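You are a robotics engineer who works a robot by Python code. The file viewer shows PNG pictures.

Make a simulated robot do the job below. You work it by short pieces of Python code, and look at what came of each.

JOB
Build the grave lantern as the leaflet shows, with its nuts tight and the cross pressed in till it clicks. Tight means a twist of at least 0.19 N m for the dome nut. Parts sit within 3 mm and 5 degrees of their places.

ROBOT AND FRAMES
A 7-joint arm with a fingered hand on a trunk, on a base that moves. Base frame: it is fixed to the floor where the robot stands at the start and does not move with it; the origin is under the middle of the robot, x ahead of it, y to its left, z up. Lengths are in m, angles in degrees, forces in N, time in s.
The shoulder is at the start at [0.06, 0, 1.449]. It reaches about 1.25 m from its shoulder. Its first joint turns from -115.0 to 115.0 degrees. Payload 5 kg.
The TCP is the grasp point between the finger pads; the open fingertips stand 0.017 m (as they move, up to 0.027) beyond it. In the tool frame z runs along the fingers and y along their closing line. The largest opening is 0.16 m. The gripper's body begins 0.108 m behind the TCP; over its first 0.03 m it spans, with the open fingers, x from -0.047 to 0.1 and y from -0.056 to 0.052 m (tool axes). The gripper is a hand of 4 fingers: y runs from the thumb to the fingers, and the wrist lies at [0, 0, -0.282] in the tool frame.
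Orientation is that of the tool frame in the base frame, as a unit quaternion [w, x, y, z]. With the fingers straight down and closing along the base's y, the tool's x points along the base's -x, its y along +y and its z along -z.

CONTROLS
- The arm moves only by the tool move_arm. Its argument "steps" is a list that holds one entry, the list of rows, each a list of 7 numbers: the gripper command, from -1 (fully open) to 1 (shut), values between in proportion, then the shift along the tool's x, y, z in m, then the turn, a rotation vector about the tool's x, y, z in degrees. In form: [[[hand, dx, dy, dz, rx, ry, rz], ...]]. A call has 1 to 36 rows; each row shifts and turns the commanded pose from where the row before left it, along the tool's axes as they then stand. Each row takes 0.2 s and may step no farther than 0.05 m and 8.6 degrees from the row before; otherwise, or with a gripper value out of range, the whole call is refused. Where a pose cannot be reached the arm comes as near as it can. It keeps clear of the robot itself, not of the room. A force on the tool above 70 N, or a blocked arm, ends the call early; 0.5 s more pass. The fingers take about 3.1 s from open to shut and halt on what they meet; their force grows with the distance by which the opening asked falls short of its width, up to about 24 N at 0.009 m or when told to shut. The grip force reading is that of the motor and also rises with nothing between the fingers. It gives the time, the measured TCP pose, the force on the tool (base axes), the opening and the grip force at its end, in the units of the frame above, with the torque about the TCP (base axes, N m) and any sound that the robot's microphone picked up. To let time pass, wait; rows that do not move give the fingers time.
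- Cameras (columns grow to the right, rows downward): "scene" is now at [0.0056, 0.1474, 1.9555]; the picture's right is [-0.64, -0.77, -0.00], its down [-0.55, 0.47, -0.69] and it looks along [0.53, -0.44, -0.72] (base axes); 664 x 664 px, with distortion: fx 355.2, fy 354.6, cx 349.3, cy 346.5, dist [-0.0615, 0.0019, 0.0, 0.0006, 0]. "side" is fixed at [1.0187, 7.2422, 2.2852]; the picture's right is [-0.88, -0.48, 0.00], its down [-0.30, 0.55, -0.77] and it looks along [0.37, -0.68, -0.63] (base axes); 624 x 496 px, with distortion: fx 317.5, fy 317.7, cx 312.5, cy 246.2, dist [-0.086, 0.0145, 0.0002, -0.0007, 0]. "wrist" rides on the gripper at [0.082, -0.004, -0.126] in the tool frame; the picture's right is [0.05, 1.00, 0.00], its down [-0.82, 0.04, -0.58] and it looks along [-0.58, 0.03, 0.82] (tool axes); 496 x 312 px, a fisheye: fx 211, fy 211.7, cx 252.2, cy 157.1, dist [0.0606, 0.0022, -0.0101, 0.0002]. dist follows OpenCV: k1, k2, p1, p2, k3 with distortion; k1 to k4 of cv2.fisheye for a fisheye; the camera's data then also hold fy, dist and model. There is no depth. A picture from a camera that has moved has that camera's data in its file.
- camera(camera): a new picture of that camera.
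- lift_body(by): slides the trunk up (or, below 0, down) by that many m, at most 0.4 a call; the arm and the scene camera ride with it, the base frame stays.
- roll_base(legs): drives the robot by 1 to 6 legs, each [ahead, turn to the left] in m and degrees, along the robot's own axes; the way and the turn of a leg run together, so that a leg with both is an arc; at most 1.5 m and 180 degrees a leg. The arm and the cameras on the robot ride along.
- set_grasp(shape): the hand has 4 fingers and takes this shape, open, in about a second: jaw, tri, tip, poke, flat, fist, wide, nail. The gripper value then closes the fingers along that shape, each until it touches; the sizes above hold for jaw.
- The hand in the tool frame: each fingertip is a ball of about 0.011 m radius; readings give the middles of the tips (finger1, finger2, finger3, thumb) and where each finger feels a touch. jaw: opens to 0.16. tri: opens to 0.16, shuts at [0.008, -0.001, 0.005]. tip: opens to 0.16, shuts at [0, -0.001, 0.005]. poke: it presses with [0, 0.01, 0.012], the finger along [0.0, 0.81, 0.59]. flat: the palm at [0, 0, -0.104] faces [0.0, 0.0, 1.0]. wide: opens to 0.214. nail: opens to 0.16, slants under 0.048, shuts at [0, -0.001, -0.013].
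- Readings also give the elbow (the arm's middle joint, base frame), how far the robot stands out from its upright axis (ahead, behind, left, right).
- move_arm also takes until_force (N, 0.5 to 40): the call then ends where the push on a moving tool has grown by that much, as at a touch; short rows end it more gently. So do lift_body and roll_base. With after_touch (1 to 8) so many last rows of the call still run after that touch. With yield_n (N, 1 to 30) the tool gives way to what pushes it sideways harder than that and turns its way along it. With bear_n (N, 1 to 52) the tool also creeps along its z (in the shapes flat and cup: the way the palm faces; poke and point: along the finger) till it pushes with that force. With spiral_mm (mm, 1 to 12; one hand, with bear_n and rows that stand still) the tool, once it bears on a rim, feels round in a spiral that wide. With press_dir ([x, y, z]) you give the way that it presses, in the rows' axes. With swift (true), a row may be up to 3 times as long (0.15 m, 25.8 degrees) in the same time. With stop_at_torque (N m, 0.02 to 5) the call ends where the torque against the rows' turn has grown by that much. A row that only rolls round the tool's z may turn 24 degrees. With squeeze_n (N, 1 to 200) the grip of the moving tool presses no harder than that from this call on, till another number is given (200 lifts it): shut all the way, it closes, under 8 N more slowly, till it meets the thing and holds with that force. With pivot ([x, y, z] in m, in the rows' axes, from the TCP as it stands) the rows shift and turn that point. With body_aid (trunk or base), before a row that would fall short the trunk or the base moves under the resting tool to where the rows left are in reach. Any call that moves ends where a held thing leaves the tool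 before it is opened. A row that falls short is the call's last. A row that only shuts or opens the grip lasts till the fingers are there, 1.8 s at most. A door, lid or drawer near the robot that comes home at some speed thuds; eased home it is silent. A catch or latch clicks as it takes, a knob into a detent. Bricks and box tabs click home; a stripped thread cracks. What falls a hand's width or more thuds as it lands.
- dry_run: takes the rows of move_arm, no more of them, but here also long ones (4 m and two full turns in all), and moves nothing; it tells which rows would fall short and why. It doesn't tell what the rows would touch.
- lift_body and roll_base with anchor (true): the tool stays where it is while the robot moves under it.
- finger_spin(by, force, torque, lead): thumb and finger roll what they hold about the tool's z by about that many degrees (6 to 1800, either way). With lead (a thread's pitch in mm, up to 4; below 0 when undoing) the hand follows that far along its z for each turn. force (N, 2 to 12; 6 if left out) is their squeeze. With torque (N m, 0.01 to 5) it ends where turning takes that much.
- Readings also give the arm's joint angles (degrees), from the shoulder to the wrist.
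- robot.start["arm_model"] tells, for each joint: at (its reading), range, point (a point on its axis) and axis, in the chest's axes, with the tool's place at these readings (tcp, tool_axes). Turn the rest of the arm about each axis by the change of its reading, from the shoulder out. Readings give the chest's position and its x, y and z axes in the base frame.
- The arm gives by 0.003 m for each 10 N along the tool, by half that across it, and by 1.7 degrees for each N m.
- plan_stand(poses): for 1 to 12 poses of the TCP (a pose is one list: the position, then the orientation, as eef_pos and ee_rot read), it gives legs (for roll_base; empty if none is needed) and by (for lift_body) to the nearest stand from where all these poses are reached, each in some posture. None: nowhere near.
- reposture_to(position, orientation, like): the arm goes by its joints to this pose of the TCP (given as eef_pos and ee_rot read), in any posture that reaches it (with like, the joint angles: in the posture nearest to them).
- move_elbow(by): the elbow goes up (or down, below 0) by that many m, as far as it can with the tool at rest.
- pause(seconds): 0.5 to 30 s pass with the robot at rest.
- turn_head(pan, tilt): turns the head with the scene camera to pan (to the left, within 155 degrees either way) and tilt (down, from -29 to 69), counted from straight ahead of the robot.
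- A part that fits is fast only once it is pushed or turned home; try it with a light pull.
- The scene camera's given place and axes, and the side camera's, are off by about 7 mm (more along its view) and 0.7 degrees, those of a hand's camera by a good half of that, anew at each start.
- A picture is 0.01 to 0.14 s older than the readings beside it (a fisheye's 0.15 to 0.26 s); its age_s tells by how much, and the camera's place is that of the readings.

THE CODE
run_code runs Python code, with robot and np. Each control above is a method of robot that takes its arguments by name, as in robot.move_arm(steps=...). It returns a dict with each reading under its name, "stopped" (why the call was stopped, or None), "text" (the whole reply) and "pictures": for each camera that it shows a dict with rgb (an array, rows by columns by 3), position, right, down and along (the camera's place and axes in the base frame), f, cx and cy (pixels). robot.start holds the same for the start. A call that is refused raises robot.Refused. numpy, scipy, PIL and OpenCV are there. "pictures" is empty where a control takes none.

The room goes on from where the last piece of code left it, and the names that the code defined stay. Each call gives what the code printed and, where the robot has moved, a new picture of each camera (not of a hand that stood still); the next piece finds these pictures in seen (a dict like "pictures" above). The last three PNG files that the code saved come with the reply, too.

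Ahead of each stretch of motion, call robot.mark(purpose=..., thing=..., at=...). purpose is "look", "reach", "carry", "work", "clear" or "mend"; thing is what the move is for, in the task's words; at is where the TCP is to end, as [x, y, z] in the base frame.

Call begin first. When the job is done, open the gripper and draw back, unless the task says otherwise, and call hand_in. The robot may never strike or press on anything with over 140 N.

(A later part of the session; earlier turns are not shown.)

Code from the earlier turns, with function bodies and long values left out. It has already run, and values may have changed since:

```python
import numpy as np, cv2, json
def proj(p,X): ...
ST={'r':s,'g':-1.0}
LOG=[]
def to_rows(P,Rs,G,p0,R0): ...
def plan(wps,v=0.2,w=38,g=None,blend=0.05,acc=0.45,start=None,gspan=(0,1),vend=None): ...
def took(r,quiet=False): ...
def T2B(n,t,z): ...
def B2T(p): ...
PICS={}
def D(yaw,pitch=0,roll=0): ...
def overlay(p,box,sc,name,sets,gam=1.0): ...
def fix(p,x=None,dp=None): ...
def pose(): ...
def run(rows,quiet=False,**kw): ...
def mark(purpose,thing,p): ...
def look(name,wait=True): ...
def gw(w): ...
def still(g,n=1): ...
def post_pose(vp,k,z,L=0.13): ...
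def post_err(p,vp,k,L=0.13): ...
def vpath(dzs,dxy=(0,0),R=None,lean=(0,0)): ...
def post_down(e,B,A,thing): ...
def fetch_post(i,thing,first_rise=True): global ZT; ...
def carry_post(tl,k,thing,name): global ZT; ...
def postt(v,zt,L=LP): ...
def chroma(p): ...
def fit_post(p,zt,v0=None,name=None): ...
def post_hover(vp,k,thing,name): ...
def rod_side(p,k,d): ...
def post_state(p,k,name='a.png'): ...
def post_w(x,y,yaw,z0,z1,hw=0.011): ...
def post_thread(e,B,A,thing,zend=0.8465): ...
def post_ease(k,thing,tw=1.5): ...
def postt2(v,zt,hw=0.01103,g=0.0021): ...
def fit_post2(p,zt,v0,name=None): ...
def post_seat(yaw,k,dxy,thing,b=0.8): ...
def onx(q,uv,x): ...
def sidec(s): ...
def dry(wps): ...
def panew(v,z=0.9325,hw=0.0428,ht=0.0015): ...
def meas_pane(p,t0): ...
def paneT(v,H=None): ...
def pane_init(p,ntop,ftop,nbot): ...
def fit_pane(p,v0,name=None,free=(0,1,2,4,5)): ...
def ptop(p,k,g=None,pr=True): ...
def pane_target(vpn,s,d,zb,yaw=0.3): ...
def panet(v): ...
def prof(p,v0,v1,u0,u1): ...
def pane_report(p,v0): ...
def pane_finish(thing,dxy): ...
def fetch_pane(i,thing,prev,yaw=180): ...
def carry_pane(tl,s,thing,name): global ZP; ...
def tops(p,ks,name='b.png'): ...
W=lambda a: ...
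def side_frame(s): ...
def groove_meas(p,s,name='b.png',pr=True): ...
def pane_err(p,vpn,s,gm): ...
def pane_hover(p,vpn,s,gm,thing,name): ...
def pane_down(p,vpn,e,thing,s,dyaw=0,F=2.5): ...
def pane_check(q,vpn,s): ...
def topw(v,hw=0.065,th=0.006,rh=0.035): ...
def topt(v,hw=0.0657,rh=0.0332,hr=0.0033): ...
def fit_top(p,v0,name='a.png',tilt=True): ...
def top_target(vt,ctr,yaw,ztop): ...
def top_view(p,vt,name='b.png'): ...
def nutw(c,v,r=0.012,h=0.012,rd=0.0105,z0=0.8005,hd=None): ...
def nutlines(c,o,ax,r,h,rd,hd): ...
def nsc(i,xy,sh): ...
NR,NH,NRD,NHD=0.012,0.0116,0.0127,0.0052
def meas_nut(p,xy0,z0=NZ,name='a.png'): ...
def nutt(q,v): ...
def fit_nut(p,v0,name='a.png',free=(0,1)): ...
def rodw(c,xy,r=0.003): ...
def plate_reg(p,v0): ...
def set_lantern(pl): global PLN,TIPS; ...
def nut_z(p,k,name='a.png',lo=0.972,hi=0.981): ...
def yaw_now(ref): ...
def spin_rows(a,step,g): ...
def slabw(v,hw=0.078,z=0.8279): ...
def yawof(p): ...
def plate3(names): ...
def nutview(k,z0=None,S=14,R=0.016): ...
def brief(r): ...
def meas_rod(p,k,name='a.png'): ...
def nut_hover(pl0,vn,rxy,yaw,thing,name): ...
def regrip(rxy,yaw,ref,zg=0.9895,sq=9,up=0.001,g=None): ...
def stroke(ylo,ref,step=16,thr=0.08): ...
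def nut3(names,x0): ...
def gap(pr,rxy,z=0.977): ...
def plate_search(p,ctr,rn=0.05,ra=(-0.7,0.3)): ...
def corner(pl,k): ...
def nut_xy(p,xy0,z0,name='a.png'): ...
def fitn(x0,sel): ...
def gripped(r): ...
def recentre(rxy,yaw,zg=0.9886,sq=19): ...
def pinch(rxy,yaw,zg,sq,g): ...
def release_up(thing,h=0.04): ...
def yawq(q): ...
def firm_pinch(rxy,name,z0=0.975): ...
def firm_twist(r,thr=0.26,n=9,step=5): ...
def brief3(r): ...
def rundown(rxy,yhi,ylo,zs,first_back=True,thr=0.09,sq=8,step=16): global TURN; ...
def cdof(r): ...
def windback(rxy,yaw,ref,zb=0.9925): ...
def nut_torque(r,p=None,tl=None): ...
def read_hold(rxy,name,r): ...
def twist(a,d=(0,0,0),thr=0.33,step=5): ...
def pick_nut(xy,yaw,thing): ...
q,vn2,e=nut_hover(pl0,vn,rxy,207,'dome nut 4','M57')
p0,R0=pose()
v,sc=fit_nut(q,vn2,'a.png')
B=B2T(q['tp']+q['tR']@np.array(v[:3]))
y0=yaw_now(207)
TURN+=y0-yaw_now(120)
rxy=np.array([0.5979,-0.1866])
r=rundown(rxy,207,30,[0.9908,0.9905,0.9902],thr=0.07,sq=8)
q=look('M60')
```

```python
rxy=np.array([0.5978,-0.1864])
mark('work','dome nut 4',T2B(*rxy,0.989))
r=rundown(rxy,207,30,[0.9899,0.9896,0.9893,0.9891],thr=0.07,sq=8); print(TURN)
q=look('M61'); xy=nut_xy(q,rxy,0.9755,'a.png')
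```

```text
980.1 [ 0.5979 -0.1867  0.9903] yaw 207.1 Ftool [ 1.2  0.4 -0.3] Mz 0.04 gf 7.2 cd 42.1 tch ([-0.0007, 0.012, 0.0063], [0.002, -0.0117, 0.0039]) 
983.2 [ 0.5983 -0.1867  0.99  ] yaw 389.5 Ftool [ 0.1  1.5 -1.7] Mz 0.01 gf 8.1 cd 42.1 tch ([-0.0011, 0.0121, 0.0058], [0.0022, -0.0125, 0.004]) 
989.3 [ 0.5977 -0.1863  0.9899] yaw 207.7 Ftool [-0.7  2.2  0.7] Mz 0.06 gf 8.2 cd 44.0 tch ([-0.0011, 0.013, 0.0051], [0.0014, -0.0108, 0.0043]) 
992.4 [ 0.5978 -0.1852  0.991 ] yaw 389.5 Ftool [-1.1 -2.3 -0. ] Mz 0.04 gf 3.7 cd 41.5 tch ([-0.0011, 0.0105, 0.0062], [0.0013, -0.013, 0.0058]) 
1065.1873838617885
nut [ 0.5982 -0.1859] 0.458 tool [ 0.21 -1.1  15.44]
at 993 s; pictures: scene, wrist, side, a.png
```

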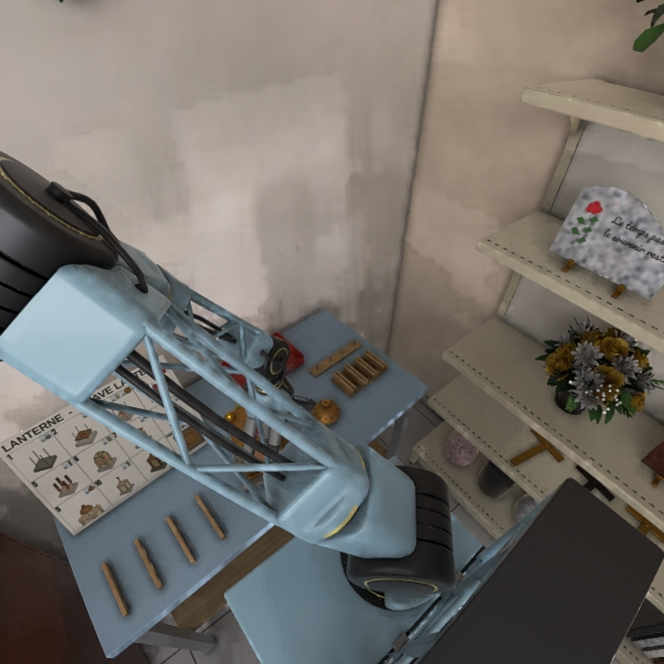

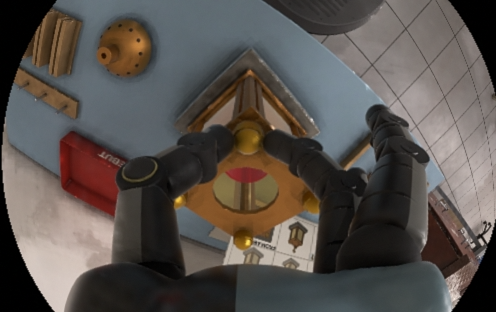

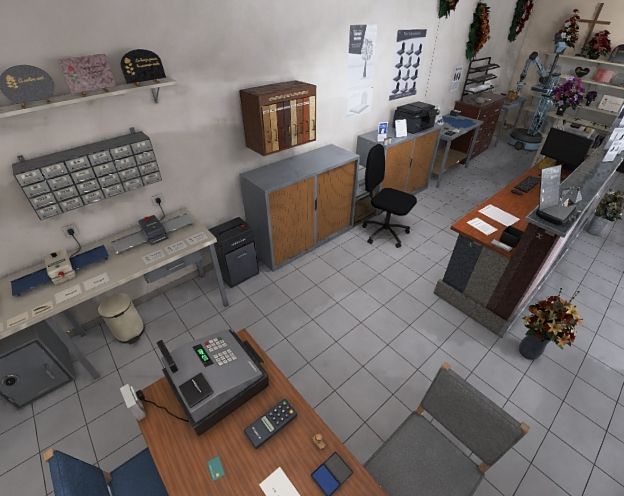

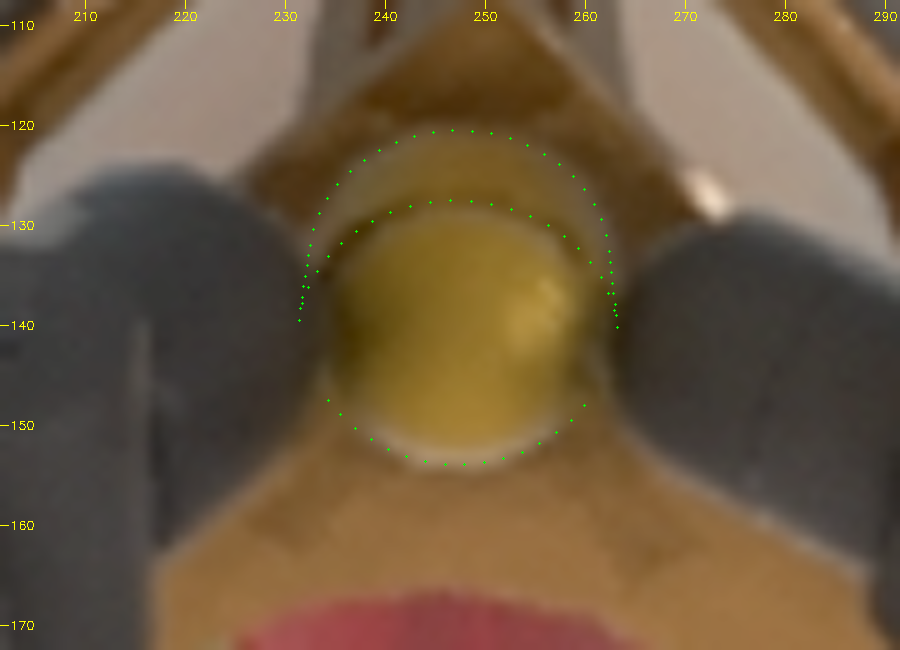

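```python
rxy=np.array([0.5979,-0.1862])
mark('work','dome nut 4',T2B(*rxy,0.989))
r=rundown(rxy,207,30,[0.9888,0.9886],thr=0.07,sq=8,step=15); print(TURN)
q=look('M62'); xy=nut_xy(q,rxy,0.9753,'a.png')
```

```text
999.3 [ 0.5982 -0.1861  0.9894] yaw 207.3 Ftool [-0.1 -1.1  0.1] Mz 0.06 gf 8.7 cd 40.7 tch ([-0.0007, 0.0127, 0.0064], [0.0009, -0.0119, 0.0048]) 
1002.4 [ 0.5984 -0.1864  0.9901] yaw 389.5 Ftool [ 3.4 -2.2 -0.3] Mz 0.05 gf 8.0 cd 40.7 tch ([-0.0009, 0.0118, 0.0056], [0.0005, -0.0119, 0.0049]) 
1008.6 [ 0.5965 -0.1857  0.9878] yaw 207.2 Ftool [0.1 0.8 0.1] Mz 0.04 gf 8.1 cd 37.6 tch ([0.0004, 0.0132, 0.005], [0.0004, -0.0097, 0.0039]) 
1011.7 [ 0.5967 -0.1849  0.988 ] yaw 389.9 Ftool [-0.5 -1.4 -1. ] Mz 0.04 gf 8.1 cd 35.9 tch ([-0.0002, 0.0112, 0.0043], [-0.0002, -0.0129, 0.0038]) 
1420.281222837101
nut [ 0.5971 -0.1863] 0.442 tool [ 0.62 -1.1  12.89]
at 1012 s; pictures: scene, wrist, side, a.png
```

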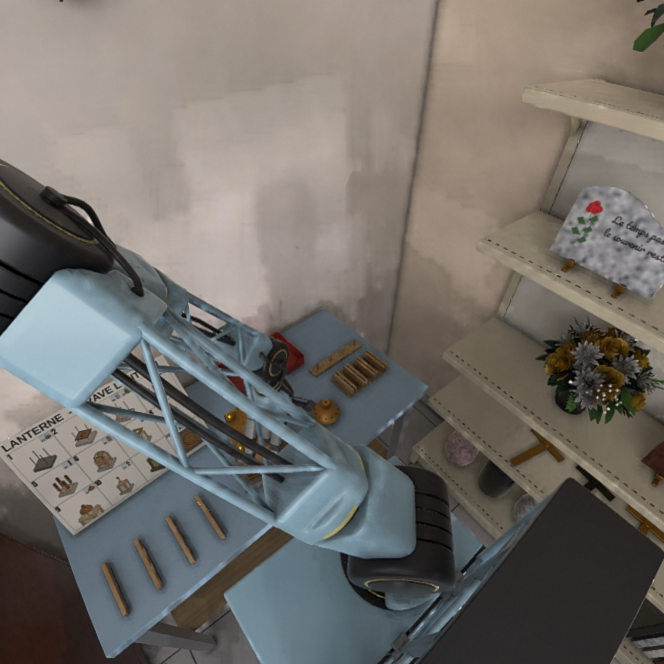

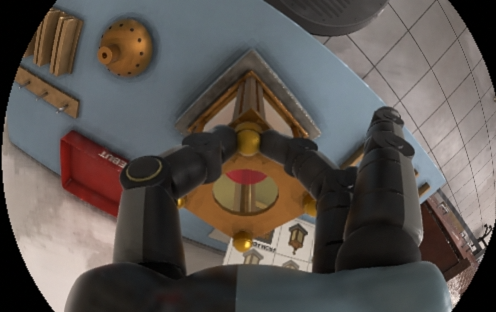

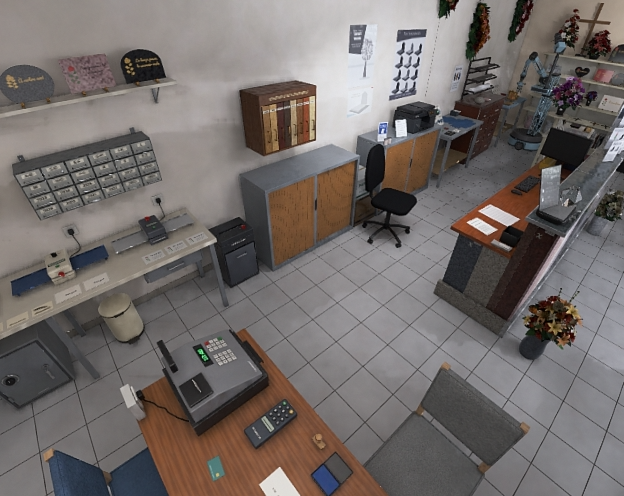

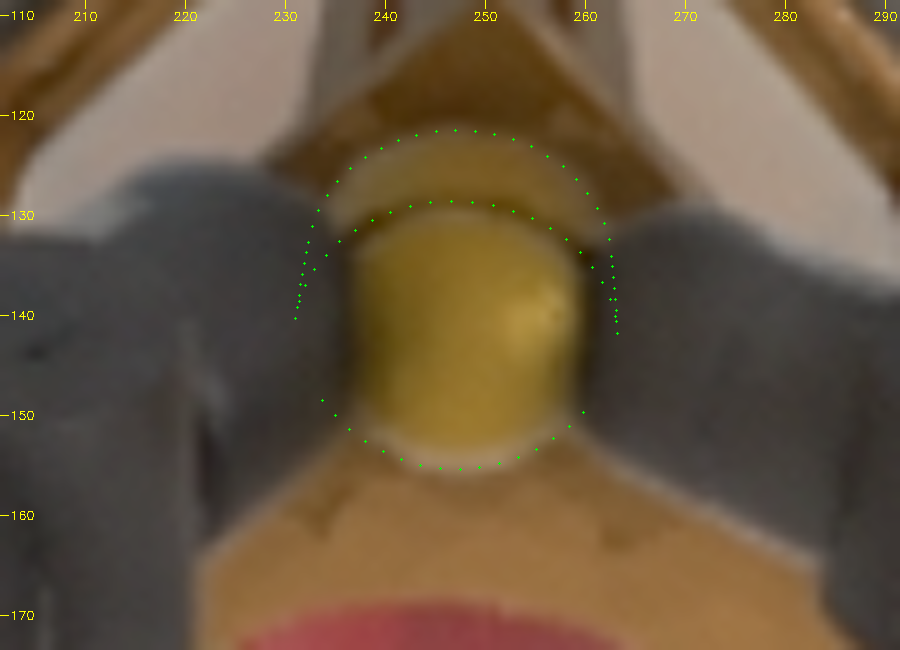

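```python
rxy=np.array([0.5975,-0.1863])
mark('work','dome nut 4',T2B(*rxy,0.989))
r=rundown(rxy,207,30,[0.9888],thr=0.07,sq=10,step=12); print(TURN)
q=look('M63'); brief(ST['r']); xy=nut_xy(q,rxy,0.975,'a.png')
```

```text
1019.0 [ 0.5975 -0.1863  0.989 ] yaw 207.2 Ftool [ 1.2  1.9 -0.8] Mz 0.04 gf 9.7 cd 40.5 tch ([-0.001, 0.0124, 0.006], [0.0008, -0.0108, 0.0052]) 
1022.6 [ 0.5997 -0.1851  0.9891] yaw 389.4 Ftool [-3.1 -1.5 -3.2] Mz 0.04 gf 9.8 cd 42.1 tch ([0.0021, 0.0111, 0.0058], [-0.0009, -0.0135, 0.0061]) 
1598.0664250562409
1023.1 [ 0.5992 -0.185   0.9893] yaw 389.4 Ftool [-3.4 -0.8 -3.5] Mz 0.02 gf 10.1 cd 42.1 tch ([0.0019, 0.0112, 0.0055], [-0.0009, -0.0123, 0.0066]) 
nut [ 0.5983 -0.1868] 0.486 tool [ 1.7  -1.18 14.27]
at 1023 s; pictures: scene, wrist, side, a.png
```

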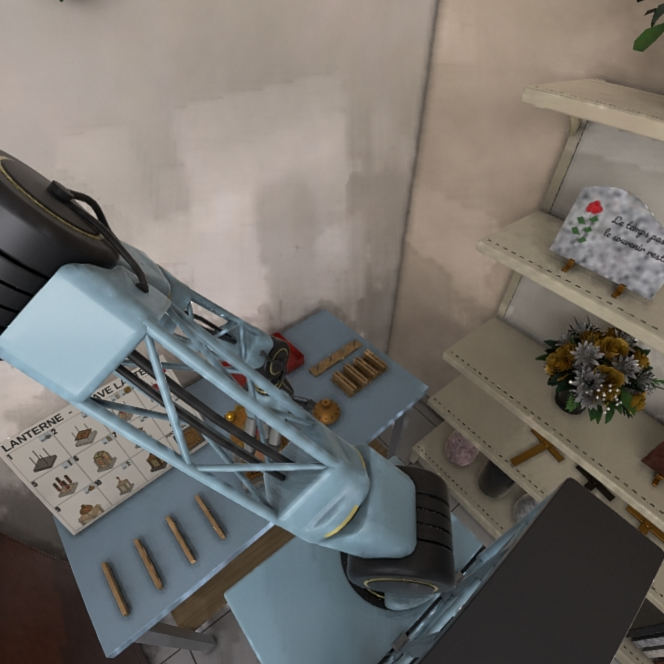

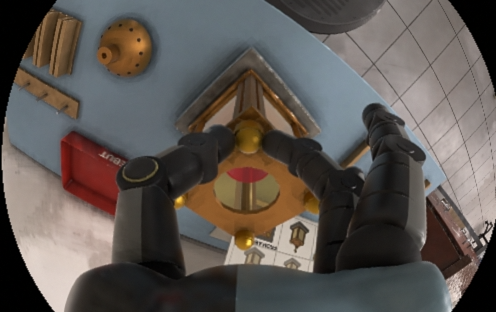

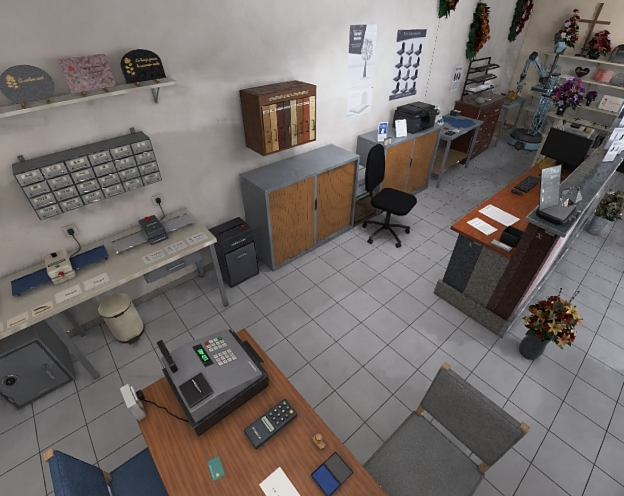

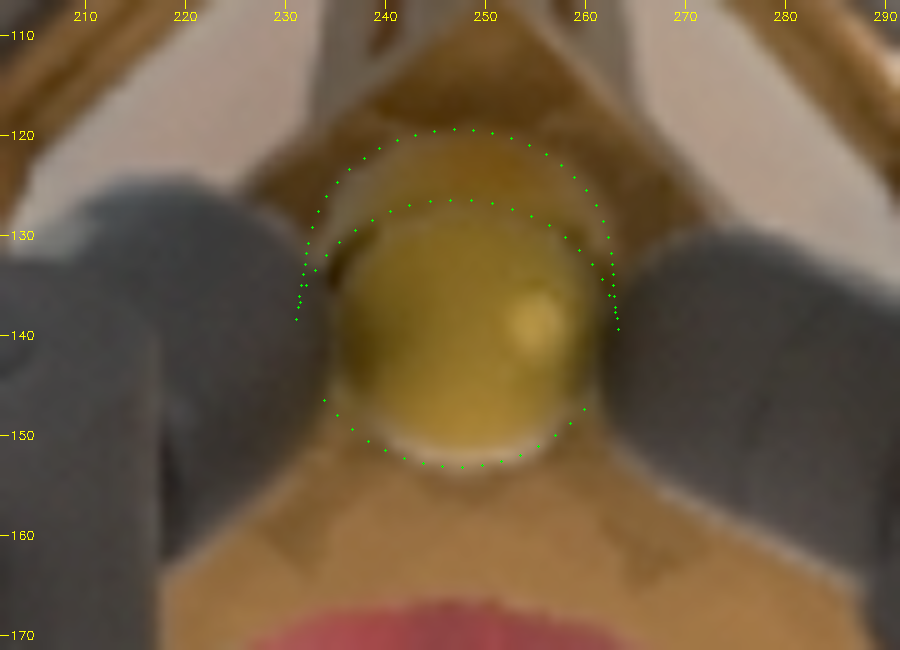

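```python
rxy=np.array([0.5979,-0.1864])
mark('work','dome nut 4',T2B(*rxy,0.989))
r=rundown(rxy,207,30,[0.9886],thr=0.07,sq=10,step=10); print(TURN)
q=look('M64'); brief(ST['r']); xy=nut_xy(q,rxy,0.975,'a.png')
```

```text
1029.6 [ 0.5974 -0.1865  0.9884] yaw 207.7 Ftool [-0.6  1.7 -1.4] Mz -0.03 gf 10.1 cd 35.0 tch ([0.0, 0.0119, 0.0055], [-0.0005, -0.0122, 0.0049]) 
1031.6 [ 0.5978 -0.1865  0.9895] yaw 151.7 Ftool [ 0.6  2.5 -0.4] Mz 0.02 gf 9.2 cd 34.8 tch ([-0.0012, 0.0123, 0.0071], [0.0008, -0.0116, 0.0068]) stopped in row 8: the torque grew by the amount asked; the commanded pose is now the measured one
1654.0692930156579
1032.1 [ 0.5977 -0.1868  0.9893] yaw 151.6 Ftool [ 0.   0.1 -0.4] Mz 0.0 gf 9.3 cd 35.8 tch ([-0.001, 0.0124, 0.0062], [0.0011, -0.0127, 0.006]) 
nut [ 0.5983 -0.1875] 0.772 tool [ 0.83  0.31 14.26]
at 1032 s; pictures: scene, wrist, side, a.png
```

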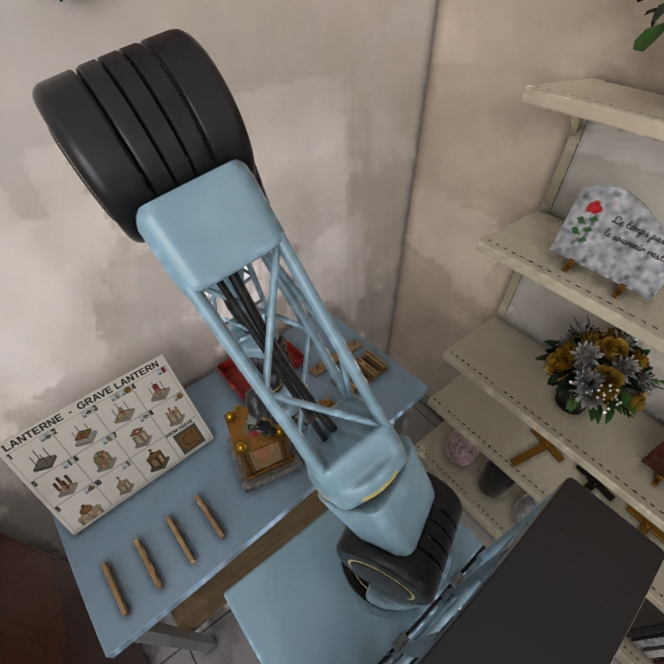

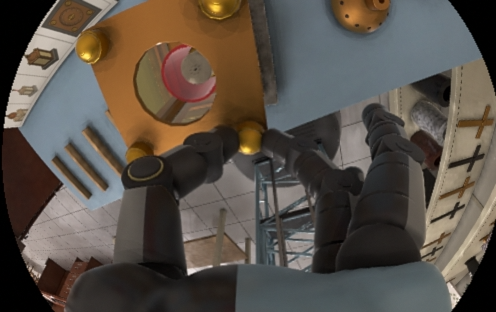

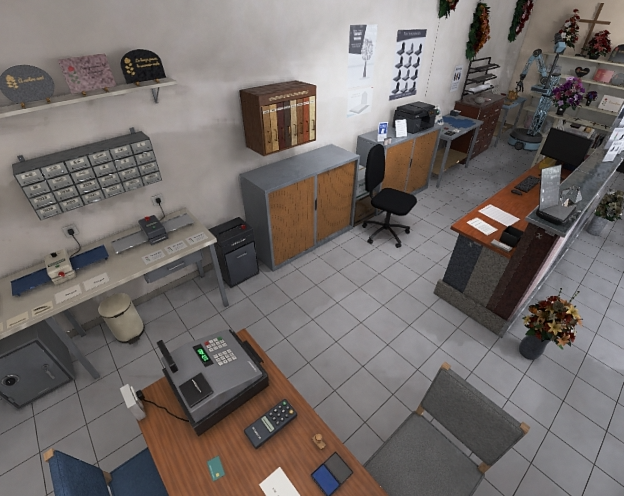

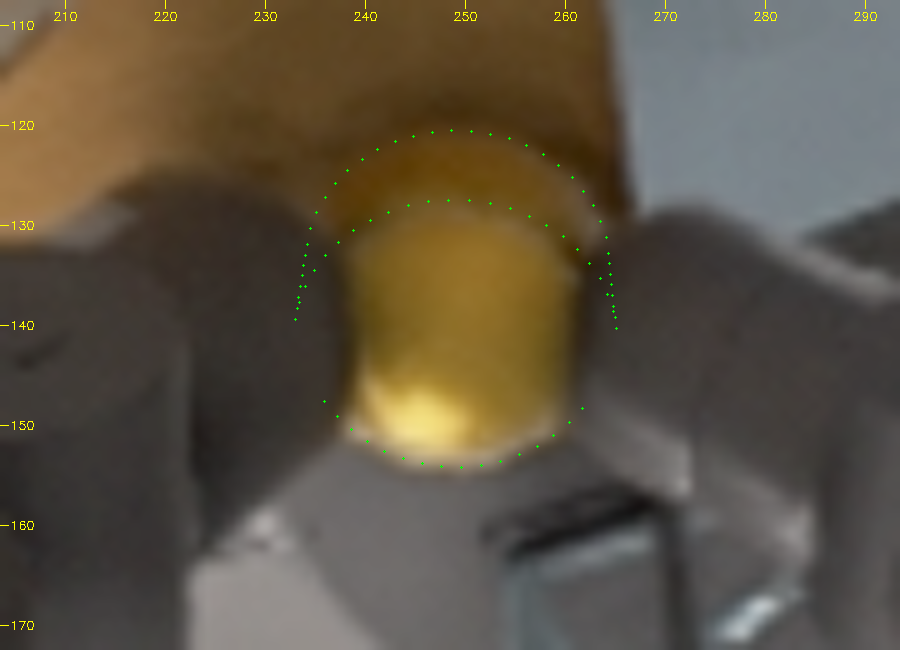

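```python
y0=yaw_now(150); r=run(spin_rows(45,7,ST['g']),stop_at_torque=0.085,quiet=True); brief(r); TURN+=y0-yaw_now(120); print(TURN)
T,tl=read_hold(rxy,'M65',r)
```

```text
1033.3 [ 0.5981 -0.1862  0.9906] yaw 143.8 Ftool [ 1.   1.6 -1.4] Mz 0.1 gf 10.1 cd 36.0 tch ([-0.0009, 0.012, 0.0067], [0.0016, -0.012, 0.0071]) stopped in row 4: the torque grew by the amount asked; the commanded pose is now the measured one
1661.8666194622303
nut [ 0.5979 -0.1865] 0.804 tool [-0.03  0.06 15.54]
1033.8 [ 0.5978 -0.1865  0.9905] yaw 143.9 Ftool [ 1.1  0.5 -2.9] Mz 0.13 gf 8.5 cd 36.0 tch ([-0.0023, 0.0116, 0.0075], [0.0012, -0.0128, 0.0069]) 
   held torque 0.115 mean F [ 0.9  0.6 -1.9]
at 1034 s; pictures: scene, wrist, side
```

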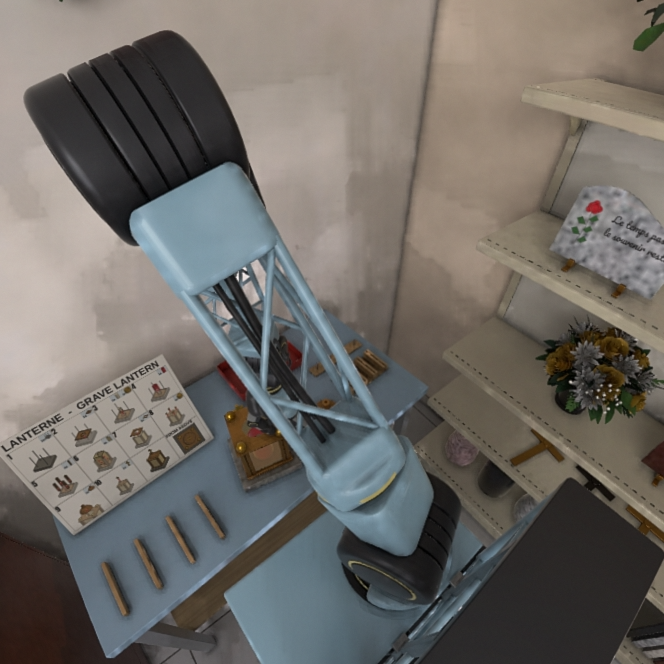

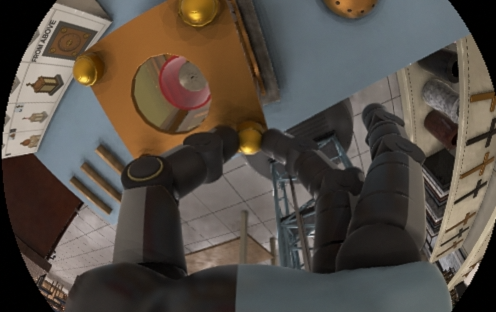

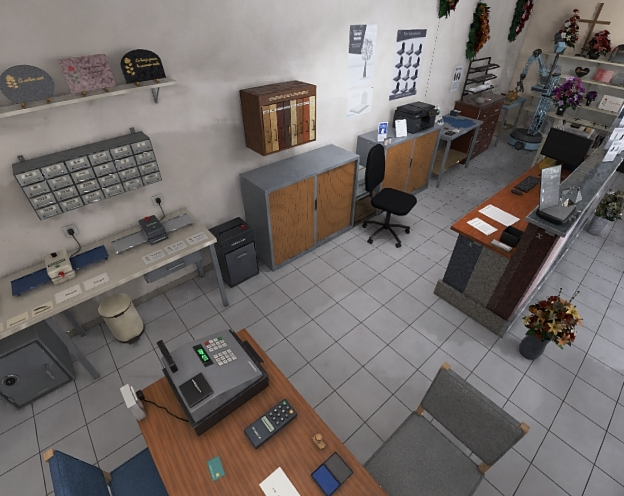

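```python
r=release_up('dome nut 4'); brief(r)
if cdof(r)<0.052: r=run(still(gw(0.034),2),quiet=True); brief(r)
rxy=np.array([0.5979,-0.1865]); RXY4=rxy.copy()
def tri_tcp(rxy,yaw,z): 
    R=D(yaw); return T2B(*rxy,z)-R@np.array([0.0105,0,0])
p0,R0=pose(); pt=tri_tcp(rxy,115,1.029)
mark('reach','dome nut 4',tri_tcp(rxy,115,0.9888))
r=run(plan([(p0+[0,0,0.014],R0),(pt,D(115))],v=0.1,w=38,acc=0.3,blend=0.008),quiet=True); brief(r)
took(robot.set_grasp(shape='tri'),True); ST['g']=-1
brief3(ST['r'])
```

```text
1035.4 [ 0.598  -0.1869  0.9922] yaw 143.7 Ftool [-0.3 -0.6  0.1] Mz 0.0 gf 0.1 cd 57.7 tch None 
1037.2 [ 0.5932 -0.1766  1.0286] yaw 474.9 Ftool [ 0.2  0.1 -0.1] Mz -0.02 gf 0.0 cd 57.7 tch None 
1038.1 [ 0.5931 -0.1758  1.0282] yaw 474.9 Ftool [ 0.1 -0.5 -0.6] Mtool [-0.02 -0.01  0.01] gf 0.0  
    tips [[29.6, 92.5, 5.7], [0.0, 89.3, 6.7], [0.4, -89.1, 4.5]] tch None
at 1038 s; pictures: scene, wrist, side
```

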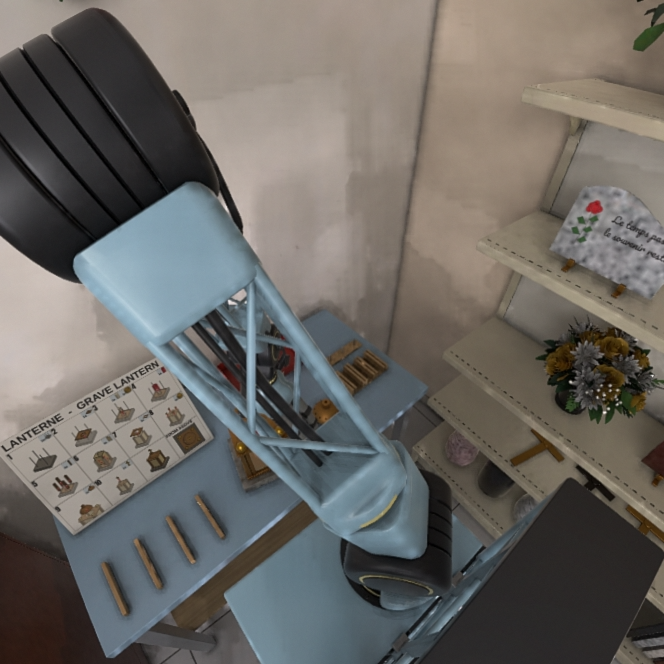

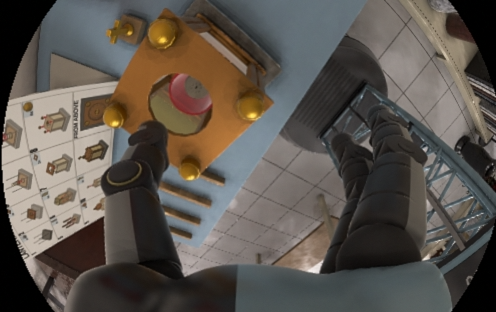

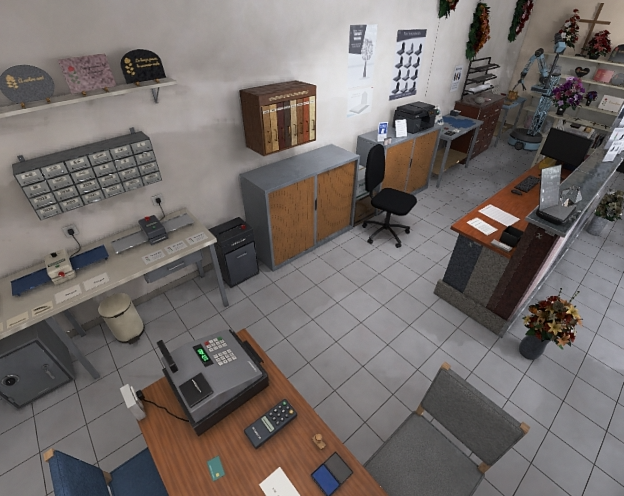

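```python
def tri_down(rxy,yaw,zend=0.9915):
    p0,R0=pose(); Rt=D(yaw); g0=ST['g']; g1=gw(0.030)
    zs=np.r_[np.linspace(p0[2],1.004,14)[1:],1.001,0.998,0.995,0.993,zend]
    G=np.r_[np.linspace(g0,g1,13)[1:],[g1]*6]
    P=[tri_tcp(rxy,yaw,z) for z in zs]
    return run(to_rows(P,[Rt]*len(P),list(G),p0,R0),quiet=True,until_force=5)
r=tri_down(rxy,115); brief3(r)
q=look('M66'); xy=nut_xy(q,rxy,0.975,'a.png'); brief3(ST['r'])
```

```text
1042.2 [ 0.593  -0.1785  0.9927] yaw 474.8 Ftool [-0.6  0.1 -0.4] Mtool [-0.04  0.02 -0.01] gf 0.0  
    tips [[30.0, 24.7, 5.5], [0.0, 26.4, 7.0], [0.5, -27.8, 3.9]] tch None
nut [ 0.5959 -0.1869] 0.691 tool [ 9.32  0.75 17.25]
1042.7 [ 0.5928 -0.1782  0.9923] yaw 474.9 Ftool [-0.1  0.  -0.3] Mtool [-0.02 -0.    0.02] gf 0.1  
    tips [[30.0, 24.7, 5.5], [0.0, 26.4, 7.0], [0.5, -27.8, 3.9]] tch None
at 1043 s; pictures: scene, wrist, side, a.png
```

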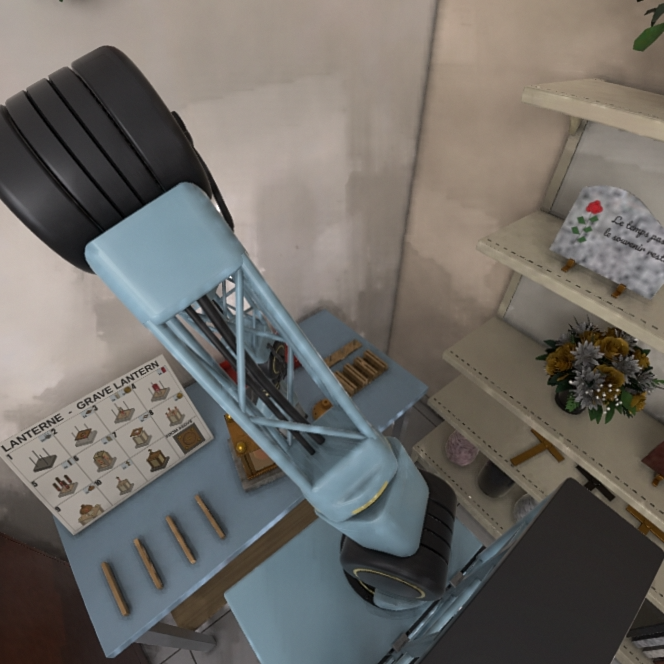

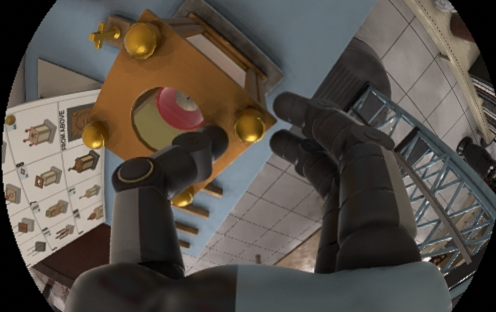

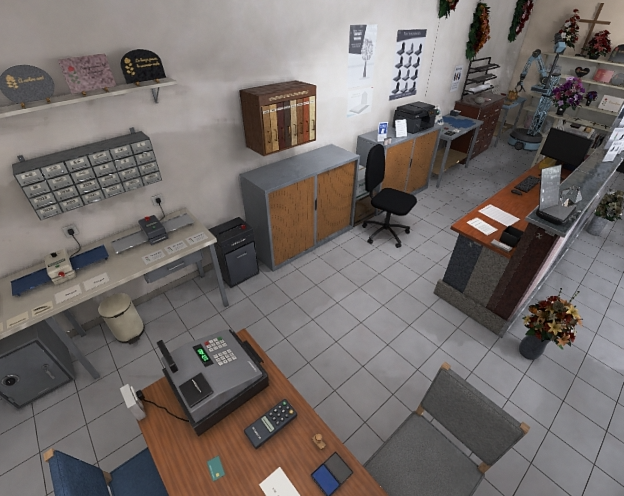

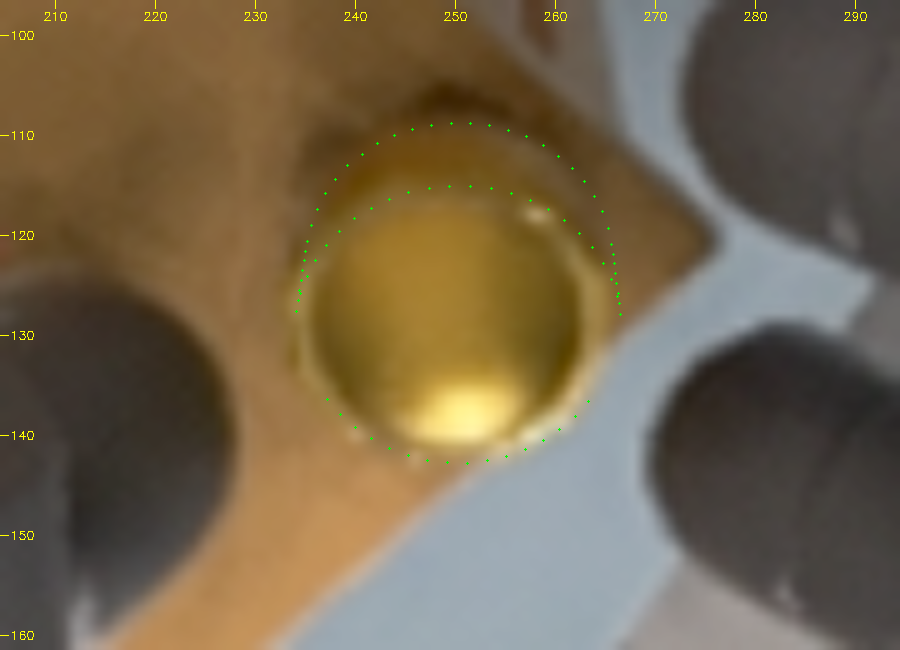

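```python
g=ST['g']
r=run([[g,-0.0006,0.00015,0.0016,0,0,0],[gw(0.027),-0.0006,0.00015,0.0016,0,0,0]]+still(1),squeeze_n=10,quiet=True); brief3(r)
q=look('M67'); xy=nut_xy(q,xy,0.975,'a.png'); brief3(ST['r'])
```

```text
1044.4 [ 0.5922 -0.1768  0.9888] yaw 475.0 Ftool [-3.3  0.4 -1. ] Mtool [ 0.02  0.05 -0.02] gf 0.0  
    tips [[29.6, 12.2, 5.8], [-0.1, 15.7, 6.9], [0.2, -20.3, 3.2]] tch None
nut [ 0.5985 -0.1864] 0.531 tool [11.48 -0.95 14.29]
1045.0 [ 0.5928 -0.1764  0.9893] yaw 475.1 Ftool [-1.6  0.3 -2.3] Mtool [0.02 0.03 0.03] gf 7.7  
    tips [[30.2, 7.3, 5.8], [-0.5, 14.4, 5.9], [-0.6, -16.1, 2.7]] tch [[24.7, 5.3, 5.1], [5.0, 9.2, 5.8], None, [6.3, -10.5, 4.9]]
at 1045 s; pictures: scene, wrist, side, a.png
```

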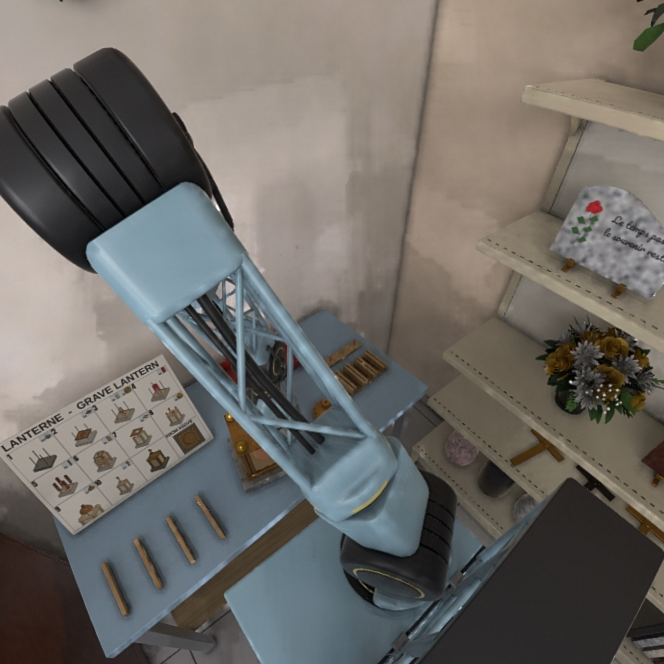

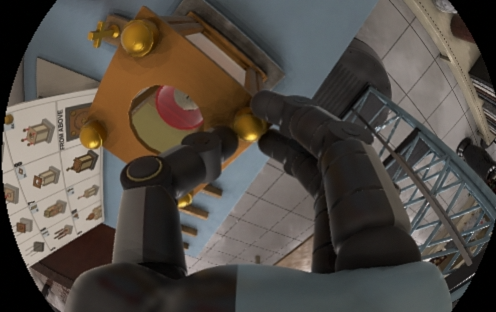

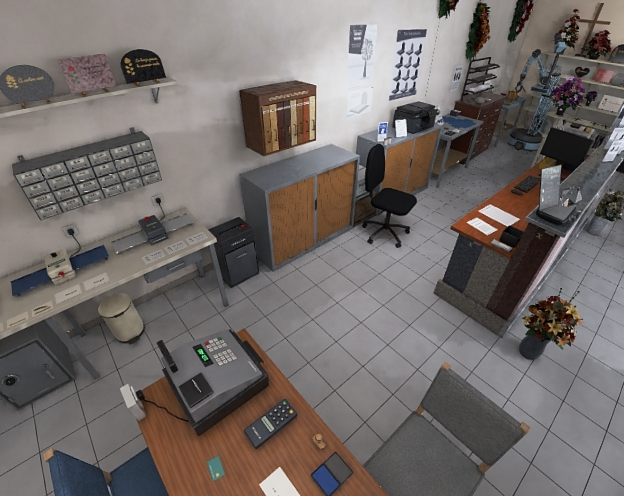

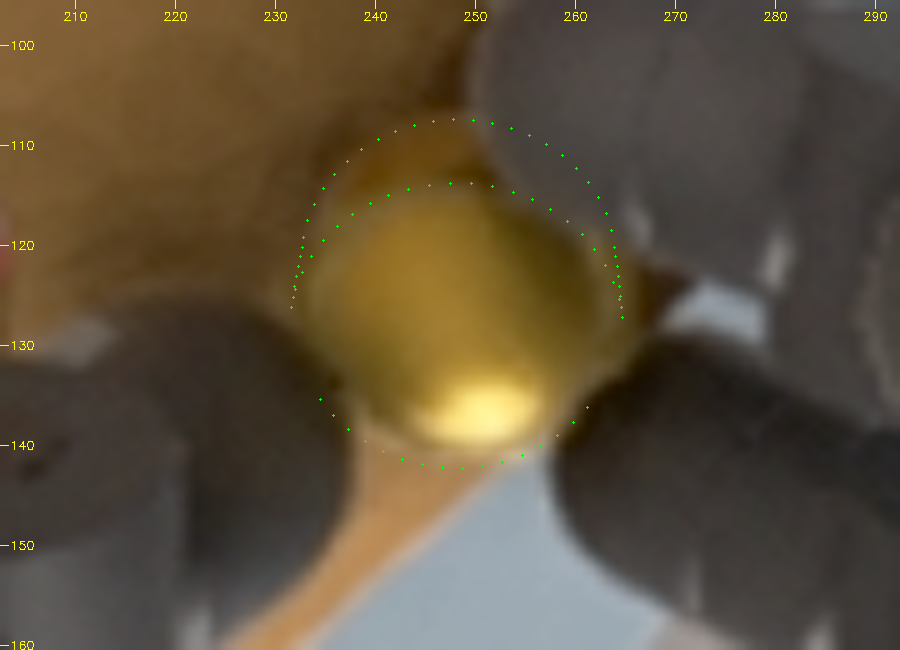

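```python
mark('work','dome nut 4',tri_tcp(rxy,95,0.9875))
r=run([[1,0.0002,0,0.001,0,0,0],[1,0.0002,0,0.001,0,0,0]]+still(1,3),squeeze_n=200,quiet=True); brief3(r)
T0,tl=read_hold(xy,'M68',r); brief3(ST['r']); print(tl)
```

```text
1046.2 [ 0.5934 -0.1765  0.9873] yaw 475.0 Ftool [-5.6 -3.5 -3.8] Mtool [0.02 0.09 0.11] gf 23.8  
    tips [[30.0, -1.2, 2.3], [0.1, 10.1, 4.5], [0.4, -10.0, 0.8]] tch [[24.8, -2.9, 13.2], [3.7, 6.9, 5.2], None, [4.4, -6.2, 2.6]]
nut [ 0.598  -0.1901] 0.541 tool [14.64  2.19 12.06]
1046.8 [ 0.5938 -0.1759  0.9871] yaw 474.8 Ftool [-5.6 -4.2 -5.1] Mz -0.07 gf 24.1 cd 20.1 tch ([0.0031, 0.0074, 0.0048], [0.0036, -0.0057, 0.0029]) 
   held torque -0.142 mean F [-5.9 -4.4 -4.7]
1046.8 [ 0.5938 -0.1759  0.9871] yaw 474.8 Ftool [-5.9 -4.4 -4.7] Mtool [0.04 0.1  0.07] gf 24.1  
    tips [[30.0, -1.2, 2.3], [0.1, 10.1, 4.5], [0.4, -10.0, 0.8]] tch [[25.2, -2.6, 13.1], [3.1, 7.4, 4.8], None, [3.6, -5.7, 2.9]]
[0.0146 0.0022 0.0121]
at 1047 s; pictures: scene, wrist, side
```

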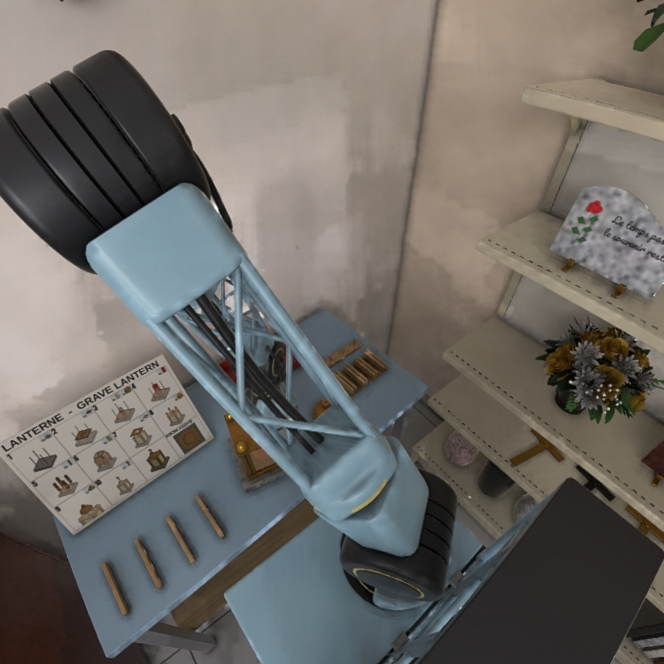

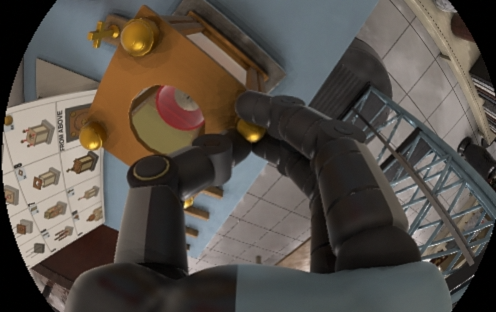

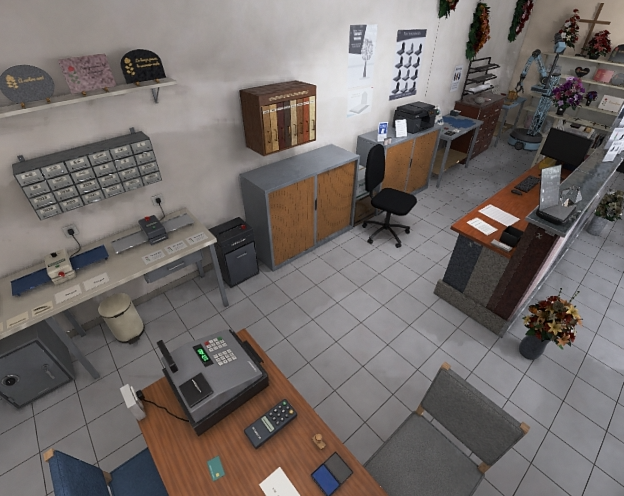

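```python
q=PICS['M68']; c=fix(q)
pl,s=plate_reg(q,PLN); print(pl,s,PLN)
xyp=corner(pl,'FR'); print(xyp, (q['tR'].T@(T2B(*xyp[:2],0.975)-q['tp'])*1e3).round(2))
for nm in ['M65','M66','M67']:
    p_=PICS[nm]; pl_,s=plate_reg(p_,PLN); x_=corner(pl_,'FR'); print(nm,pl_.round(4),round(s,3),np.round(x_,4),(p_['tR'].T@(T2B(*x_[:2],0.975)-p_['tp'])*1e3).round(2))
overlay(q,(200,80,300,170),10,'a.png',[np.vstack([proj(c,l) for l in nutw(c,rxy,NR,NH,NRD,z0=0.975,hd=NHD)])],gam=0.6)
print(NR,NH,NRD,NHD)
print([k for k in PICS if k.startswith('M')])
```

```text
[ 0.6588 -0.1518 -0.2539] 0.3572226363225496 [ 0.6592 -0.151  -0.269 ]
[ 0.5982 -0.1874] [12.27  0.88 12.07]
M65 [ 0.6581 -0.1506 -0.2677] 0.433 [ 0.5971 -0.1854] [-1.33 -0.33 15.54]
M66 [ 0.6575 -0.1506 -0.269 ] 0.467 [ 0.5964 -0.1853] [ 8.01 -0.34 17.25]
M67 [ 0.6585 -0.1506 -0.2606] 0.417 [ 0.5976 -0.1859] [10.63 -0.39 14.29]
0.012 0.0116 0.0127 0.0052
['M1', 'M2', 'M3', 'M4', 'M5', 'M6', 'M7', 'M8', 'M9', 'M10', 'M11', 'M12', 'M13', 'M14', 'M15', 'M16', 'M17', 'M18', 'M19', 'M20', 'M21', 'M22', 'M23', 'M24', 'M25', 'M26', 'M27', 'M28', 'M29', 'M30', 'M31', 'M32', 'M33', 'M34', 'M35', 'M36', 'M37', 'M38', 'M39', 'M40', 'M41', 'M42', 'M43', 'M44', 'M45', 'M46', 'M47', 'M48', 'M49', 'M50', 'M51', 'M52', 'M53', 'M54', 'M55', 'M56', 'M57', 'M58', 'M59', 'M60', 'M61', 'M62', 'M63', 'M64', 'M65', 'M66', 'M67', 'M68']
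at 1047 s; pictures: a.png
```

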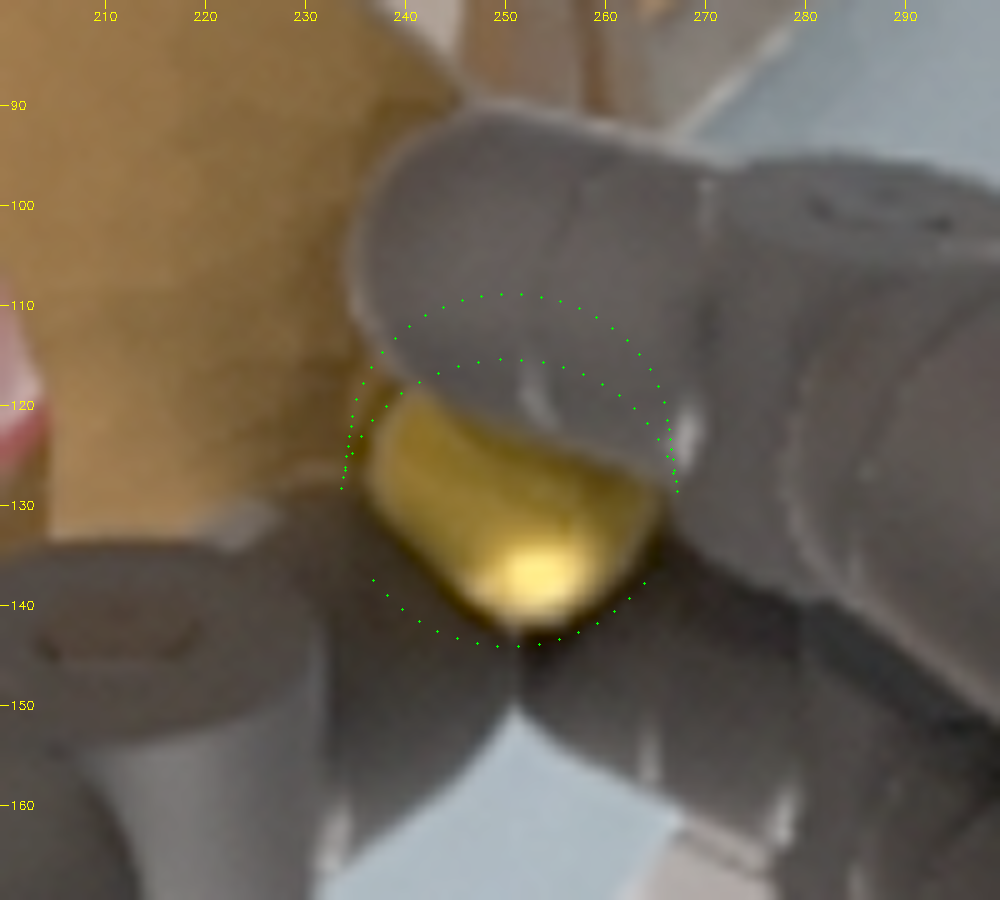

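```python
for k in PICS:
    if k.startswith('M') and 'tips' in PICS[k]:
        t=np.array(PICS[k]['tips'])
        if t[0,1]<0.05 and t[2,1]>0.06: print(k,B2T(PICS[k]['tp']).round(4),(t[[0,1,3]]*1e3).round(1).tolist())
print(type(LOG),len(LOG))
```

```text
M35 [ 0.7204 -0.1012  1.0276] [[29.8, 27.5, 6.6], [-0.2, 28.0, 6.6], [0.5, -29.1, 3.8]]
M36 [ 0.7178 -0.1101  0.9885] [[30.7, 26.1, 5.2], [-0.2, 25.9, 5.4], [0.6, -28.5, 4.2]]
M37 [ 0.7175 -0.1102  0.988 ] [[30.1, 7.9, 4.8], [0.5, 19.2, 6.0], [-0.3, -19.7, 3.2]]
M38 [ 0.7167 -0.1112  0.988 ] [[29.9, 2.5, 4.4], [1.1, 18.1, 5.5], [0.4, -17.4, 3.4]]
M39 [ 0.7118 -0.1109  0.9874] [[30.1, -5.1, 2.2], [0.2, 13.7, 5.1], [-0.2, -10.2, 0.5]]
M40 [ 0.7121 -0.1101  1.0383] [[29.8, 47.4, 6.2], [-0.3, 47.5, 6.8], [-0.7, -48.6, 4.3]]
M66 [ 0.5928 -0.1782  0.9923] [[30.0, 24.7, 5.5], [0.0, 26.4, 7.0], [0.5, -27.8, 3.9]]
M67 [ 0.5928 -0.1764  0.9893] [[30.2, 7.3, 5.8], [-0.5, 14.4, 5.9], [-0.6, -16.1, 2.7]]
M68 [ 0.5938 -0.1759  0.9871] [[30.0, -1.2, 2.3], [0.1, 10.1, 4.5], [0.4, -10.0, 0.8]]
<class 'list'> 535
at 1047 s; pictures: none, as the robot has not moved
```

```python
def tri_twist(a,piv,name,d=(0,0,0),thr=0.45):
    rows=spin_rows(a,4,1)
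    for i in range(2): rows[i][1:4]=[float(x)/2 for x in d]
    r=run(rows,pivot=[float(piv[0]),float(piv[1]),0.0],stop_at_torque=thr,quiet=True); brief3(r)
    p=look(name); q_=ST['r']; brief3(q_)
    pl,s=plate_reg(p,PLN); x_=corner(pl,KN); tl=p['tR'].T@(T2B(*x_[:2],0.975)-p['tp'])
    T1=nut_torque(r,p,tl); T2=nut_torque(q_,p,tl)
    print('plate',pl.round(4),round(s,3),'nut in tool',(tl*1e3).round(1),'T',round(T1,3),round(T2,3))
    c=fix(p); u,v=proj(c,T2B(*x_[:2],0.981))[0].round().astype(int)
    overlay(p,(u-50,v-45,u+50,v+40),9,'a.png',[np.vstack([proj(c,l) for l in nutw(c,x_[:2],NR,NH,NRD,z0=0.975,hd=NHD)])],gam=0.6)
    return tl
KN='FR'
tl=tri_twist(20,(0.0118,0.0005),'M69',d=(0,-0.0005,0))
```

```text
1048.2 [ 0.5981 -0.1739  0.9872] yaw 455.4 Ftool [-10.9  -4.4  -2.9] Mtool [ 0.05 -0.05 -0.05] gf 23.7  
    tips [[29.7, -6.7, -0.7], [-0.7, 8.5, 5.2], [0.2, -7.3, -0.5]] tch [[25.0, -2.1, 8.3], [3.8, 8.1, 5.7], None, [6.3, -5.9, 7.2]]
1048.7 [ 0.5982 -0.1739  0.9869] yaw 455.0 Ftool [-10.8  -4.7  -3.5] Mtool [ 0.08 -0.04 -0.05] gf 23.9  
    tips [[29.7, -6.7, -0.7], [-0.7, 8.5, 5.2], [1.1, -6.7, -0.9]] tch [[25.0, -1.7, 7.7], [3.5, 7.8, 4.6], None, [6.0, -5.8, 6.6]]
plate [ 0.658  -0.1518 -0.2592] 0.354 nut in tool [13.1  2.1 11.9] T 0.017 0.011
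at 1049 s; pictures: scene, wrist, side, a.png
```

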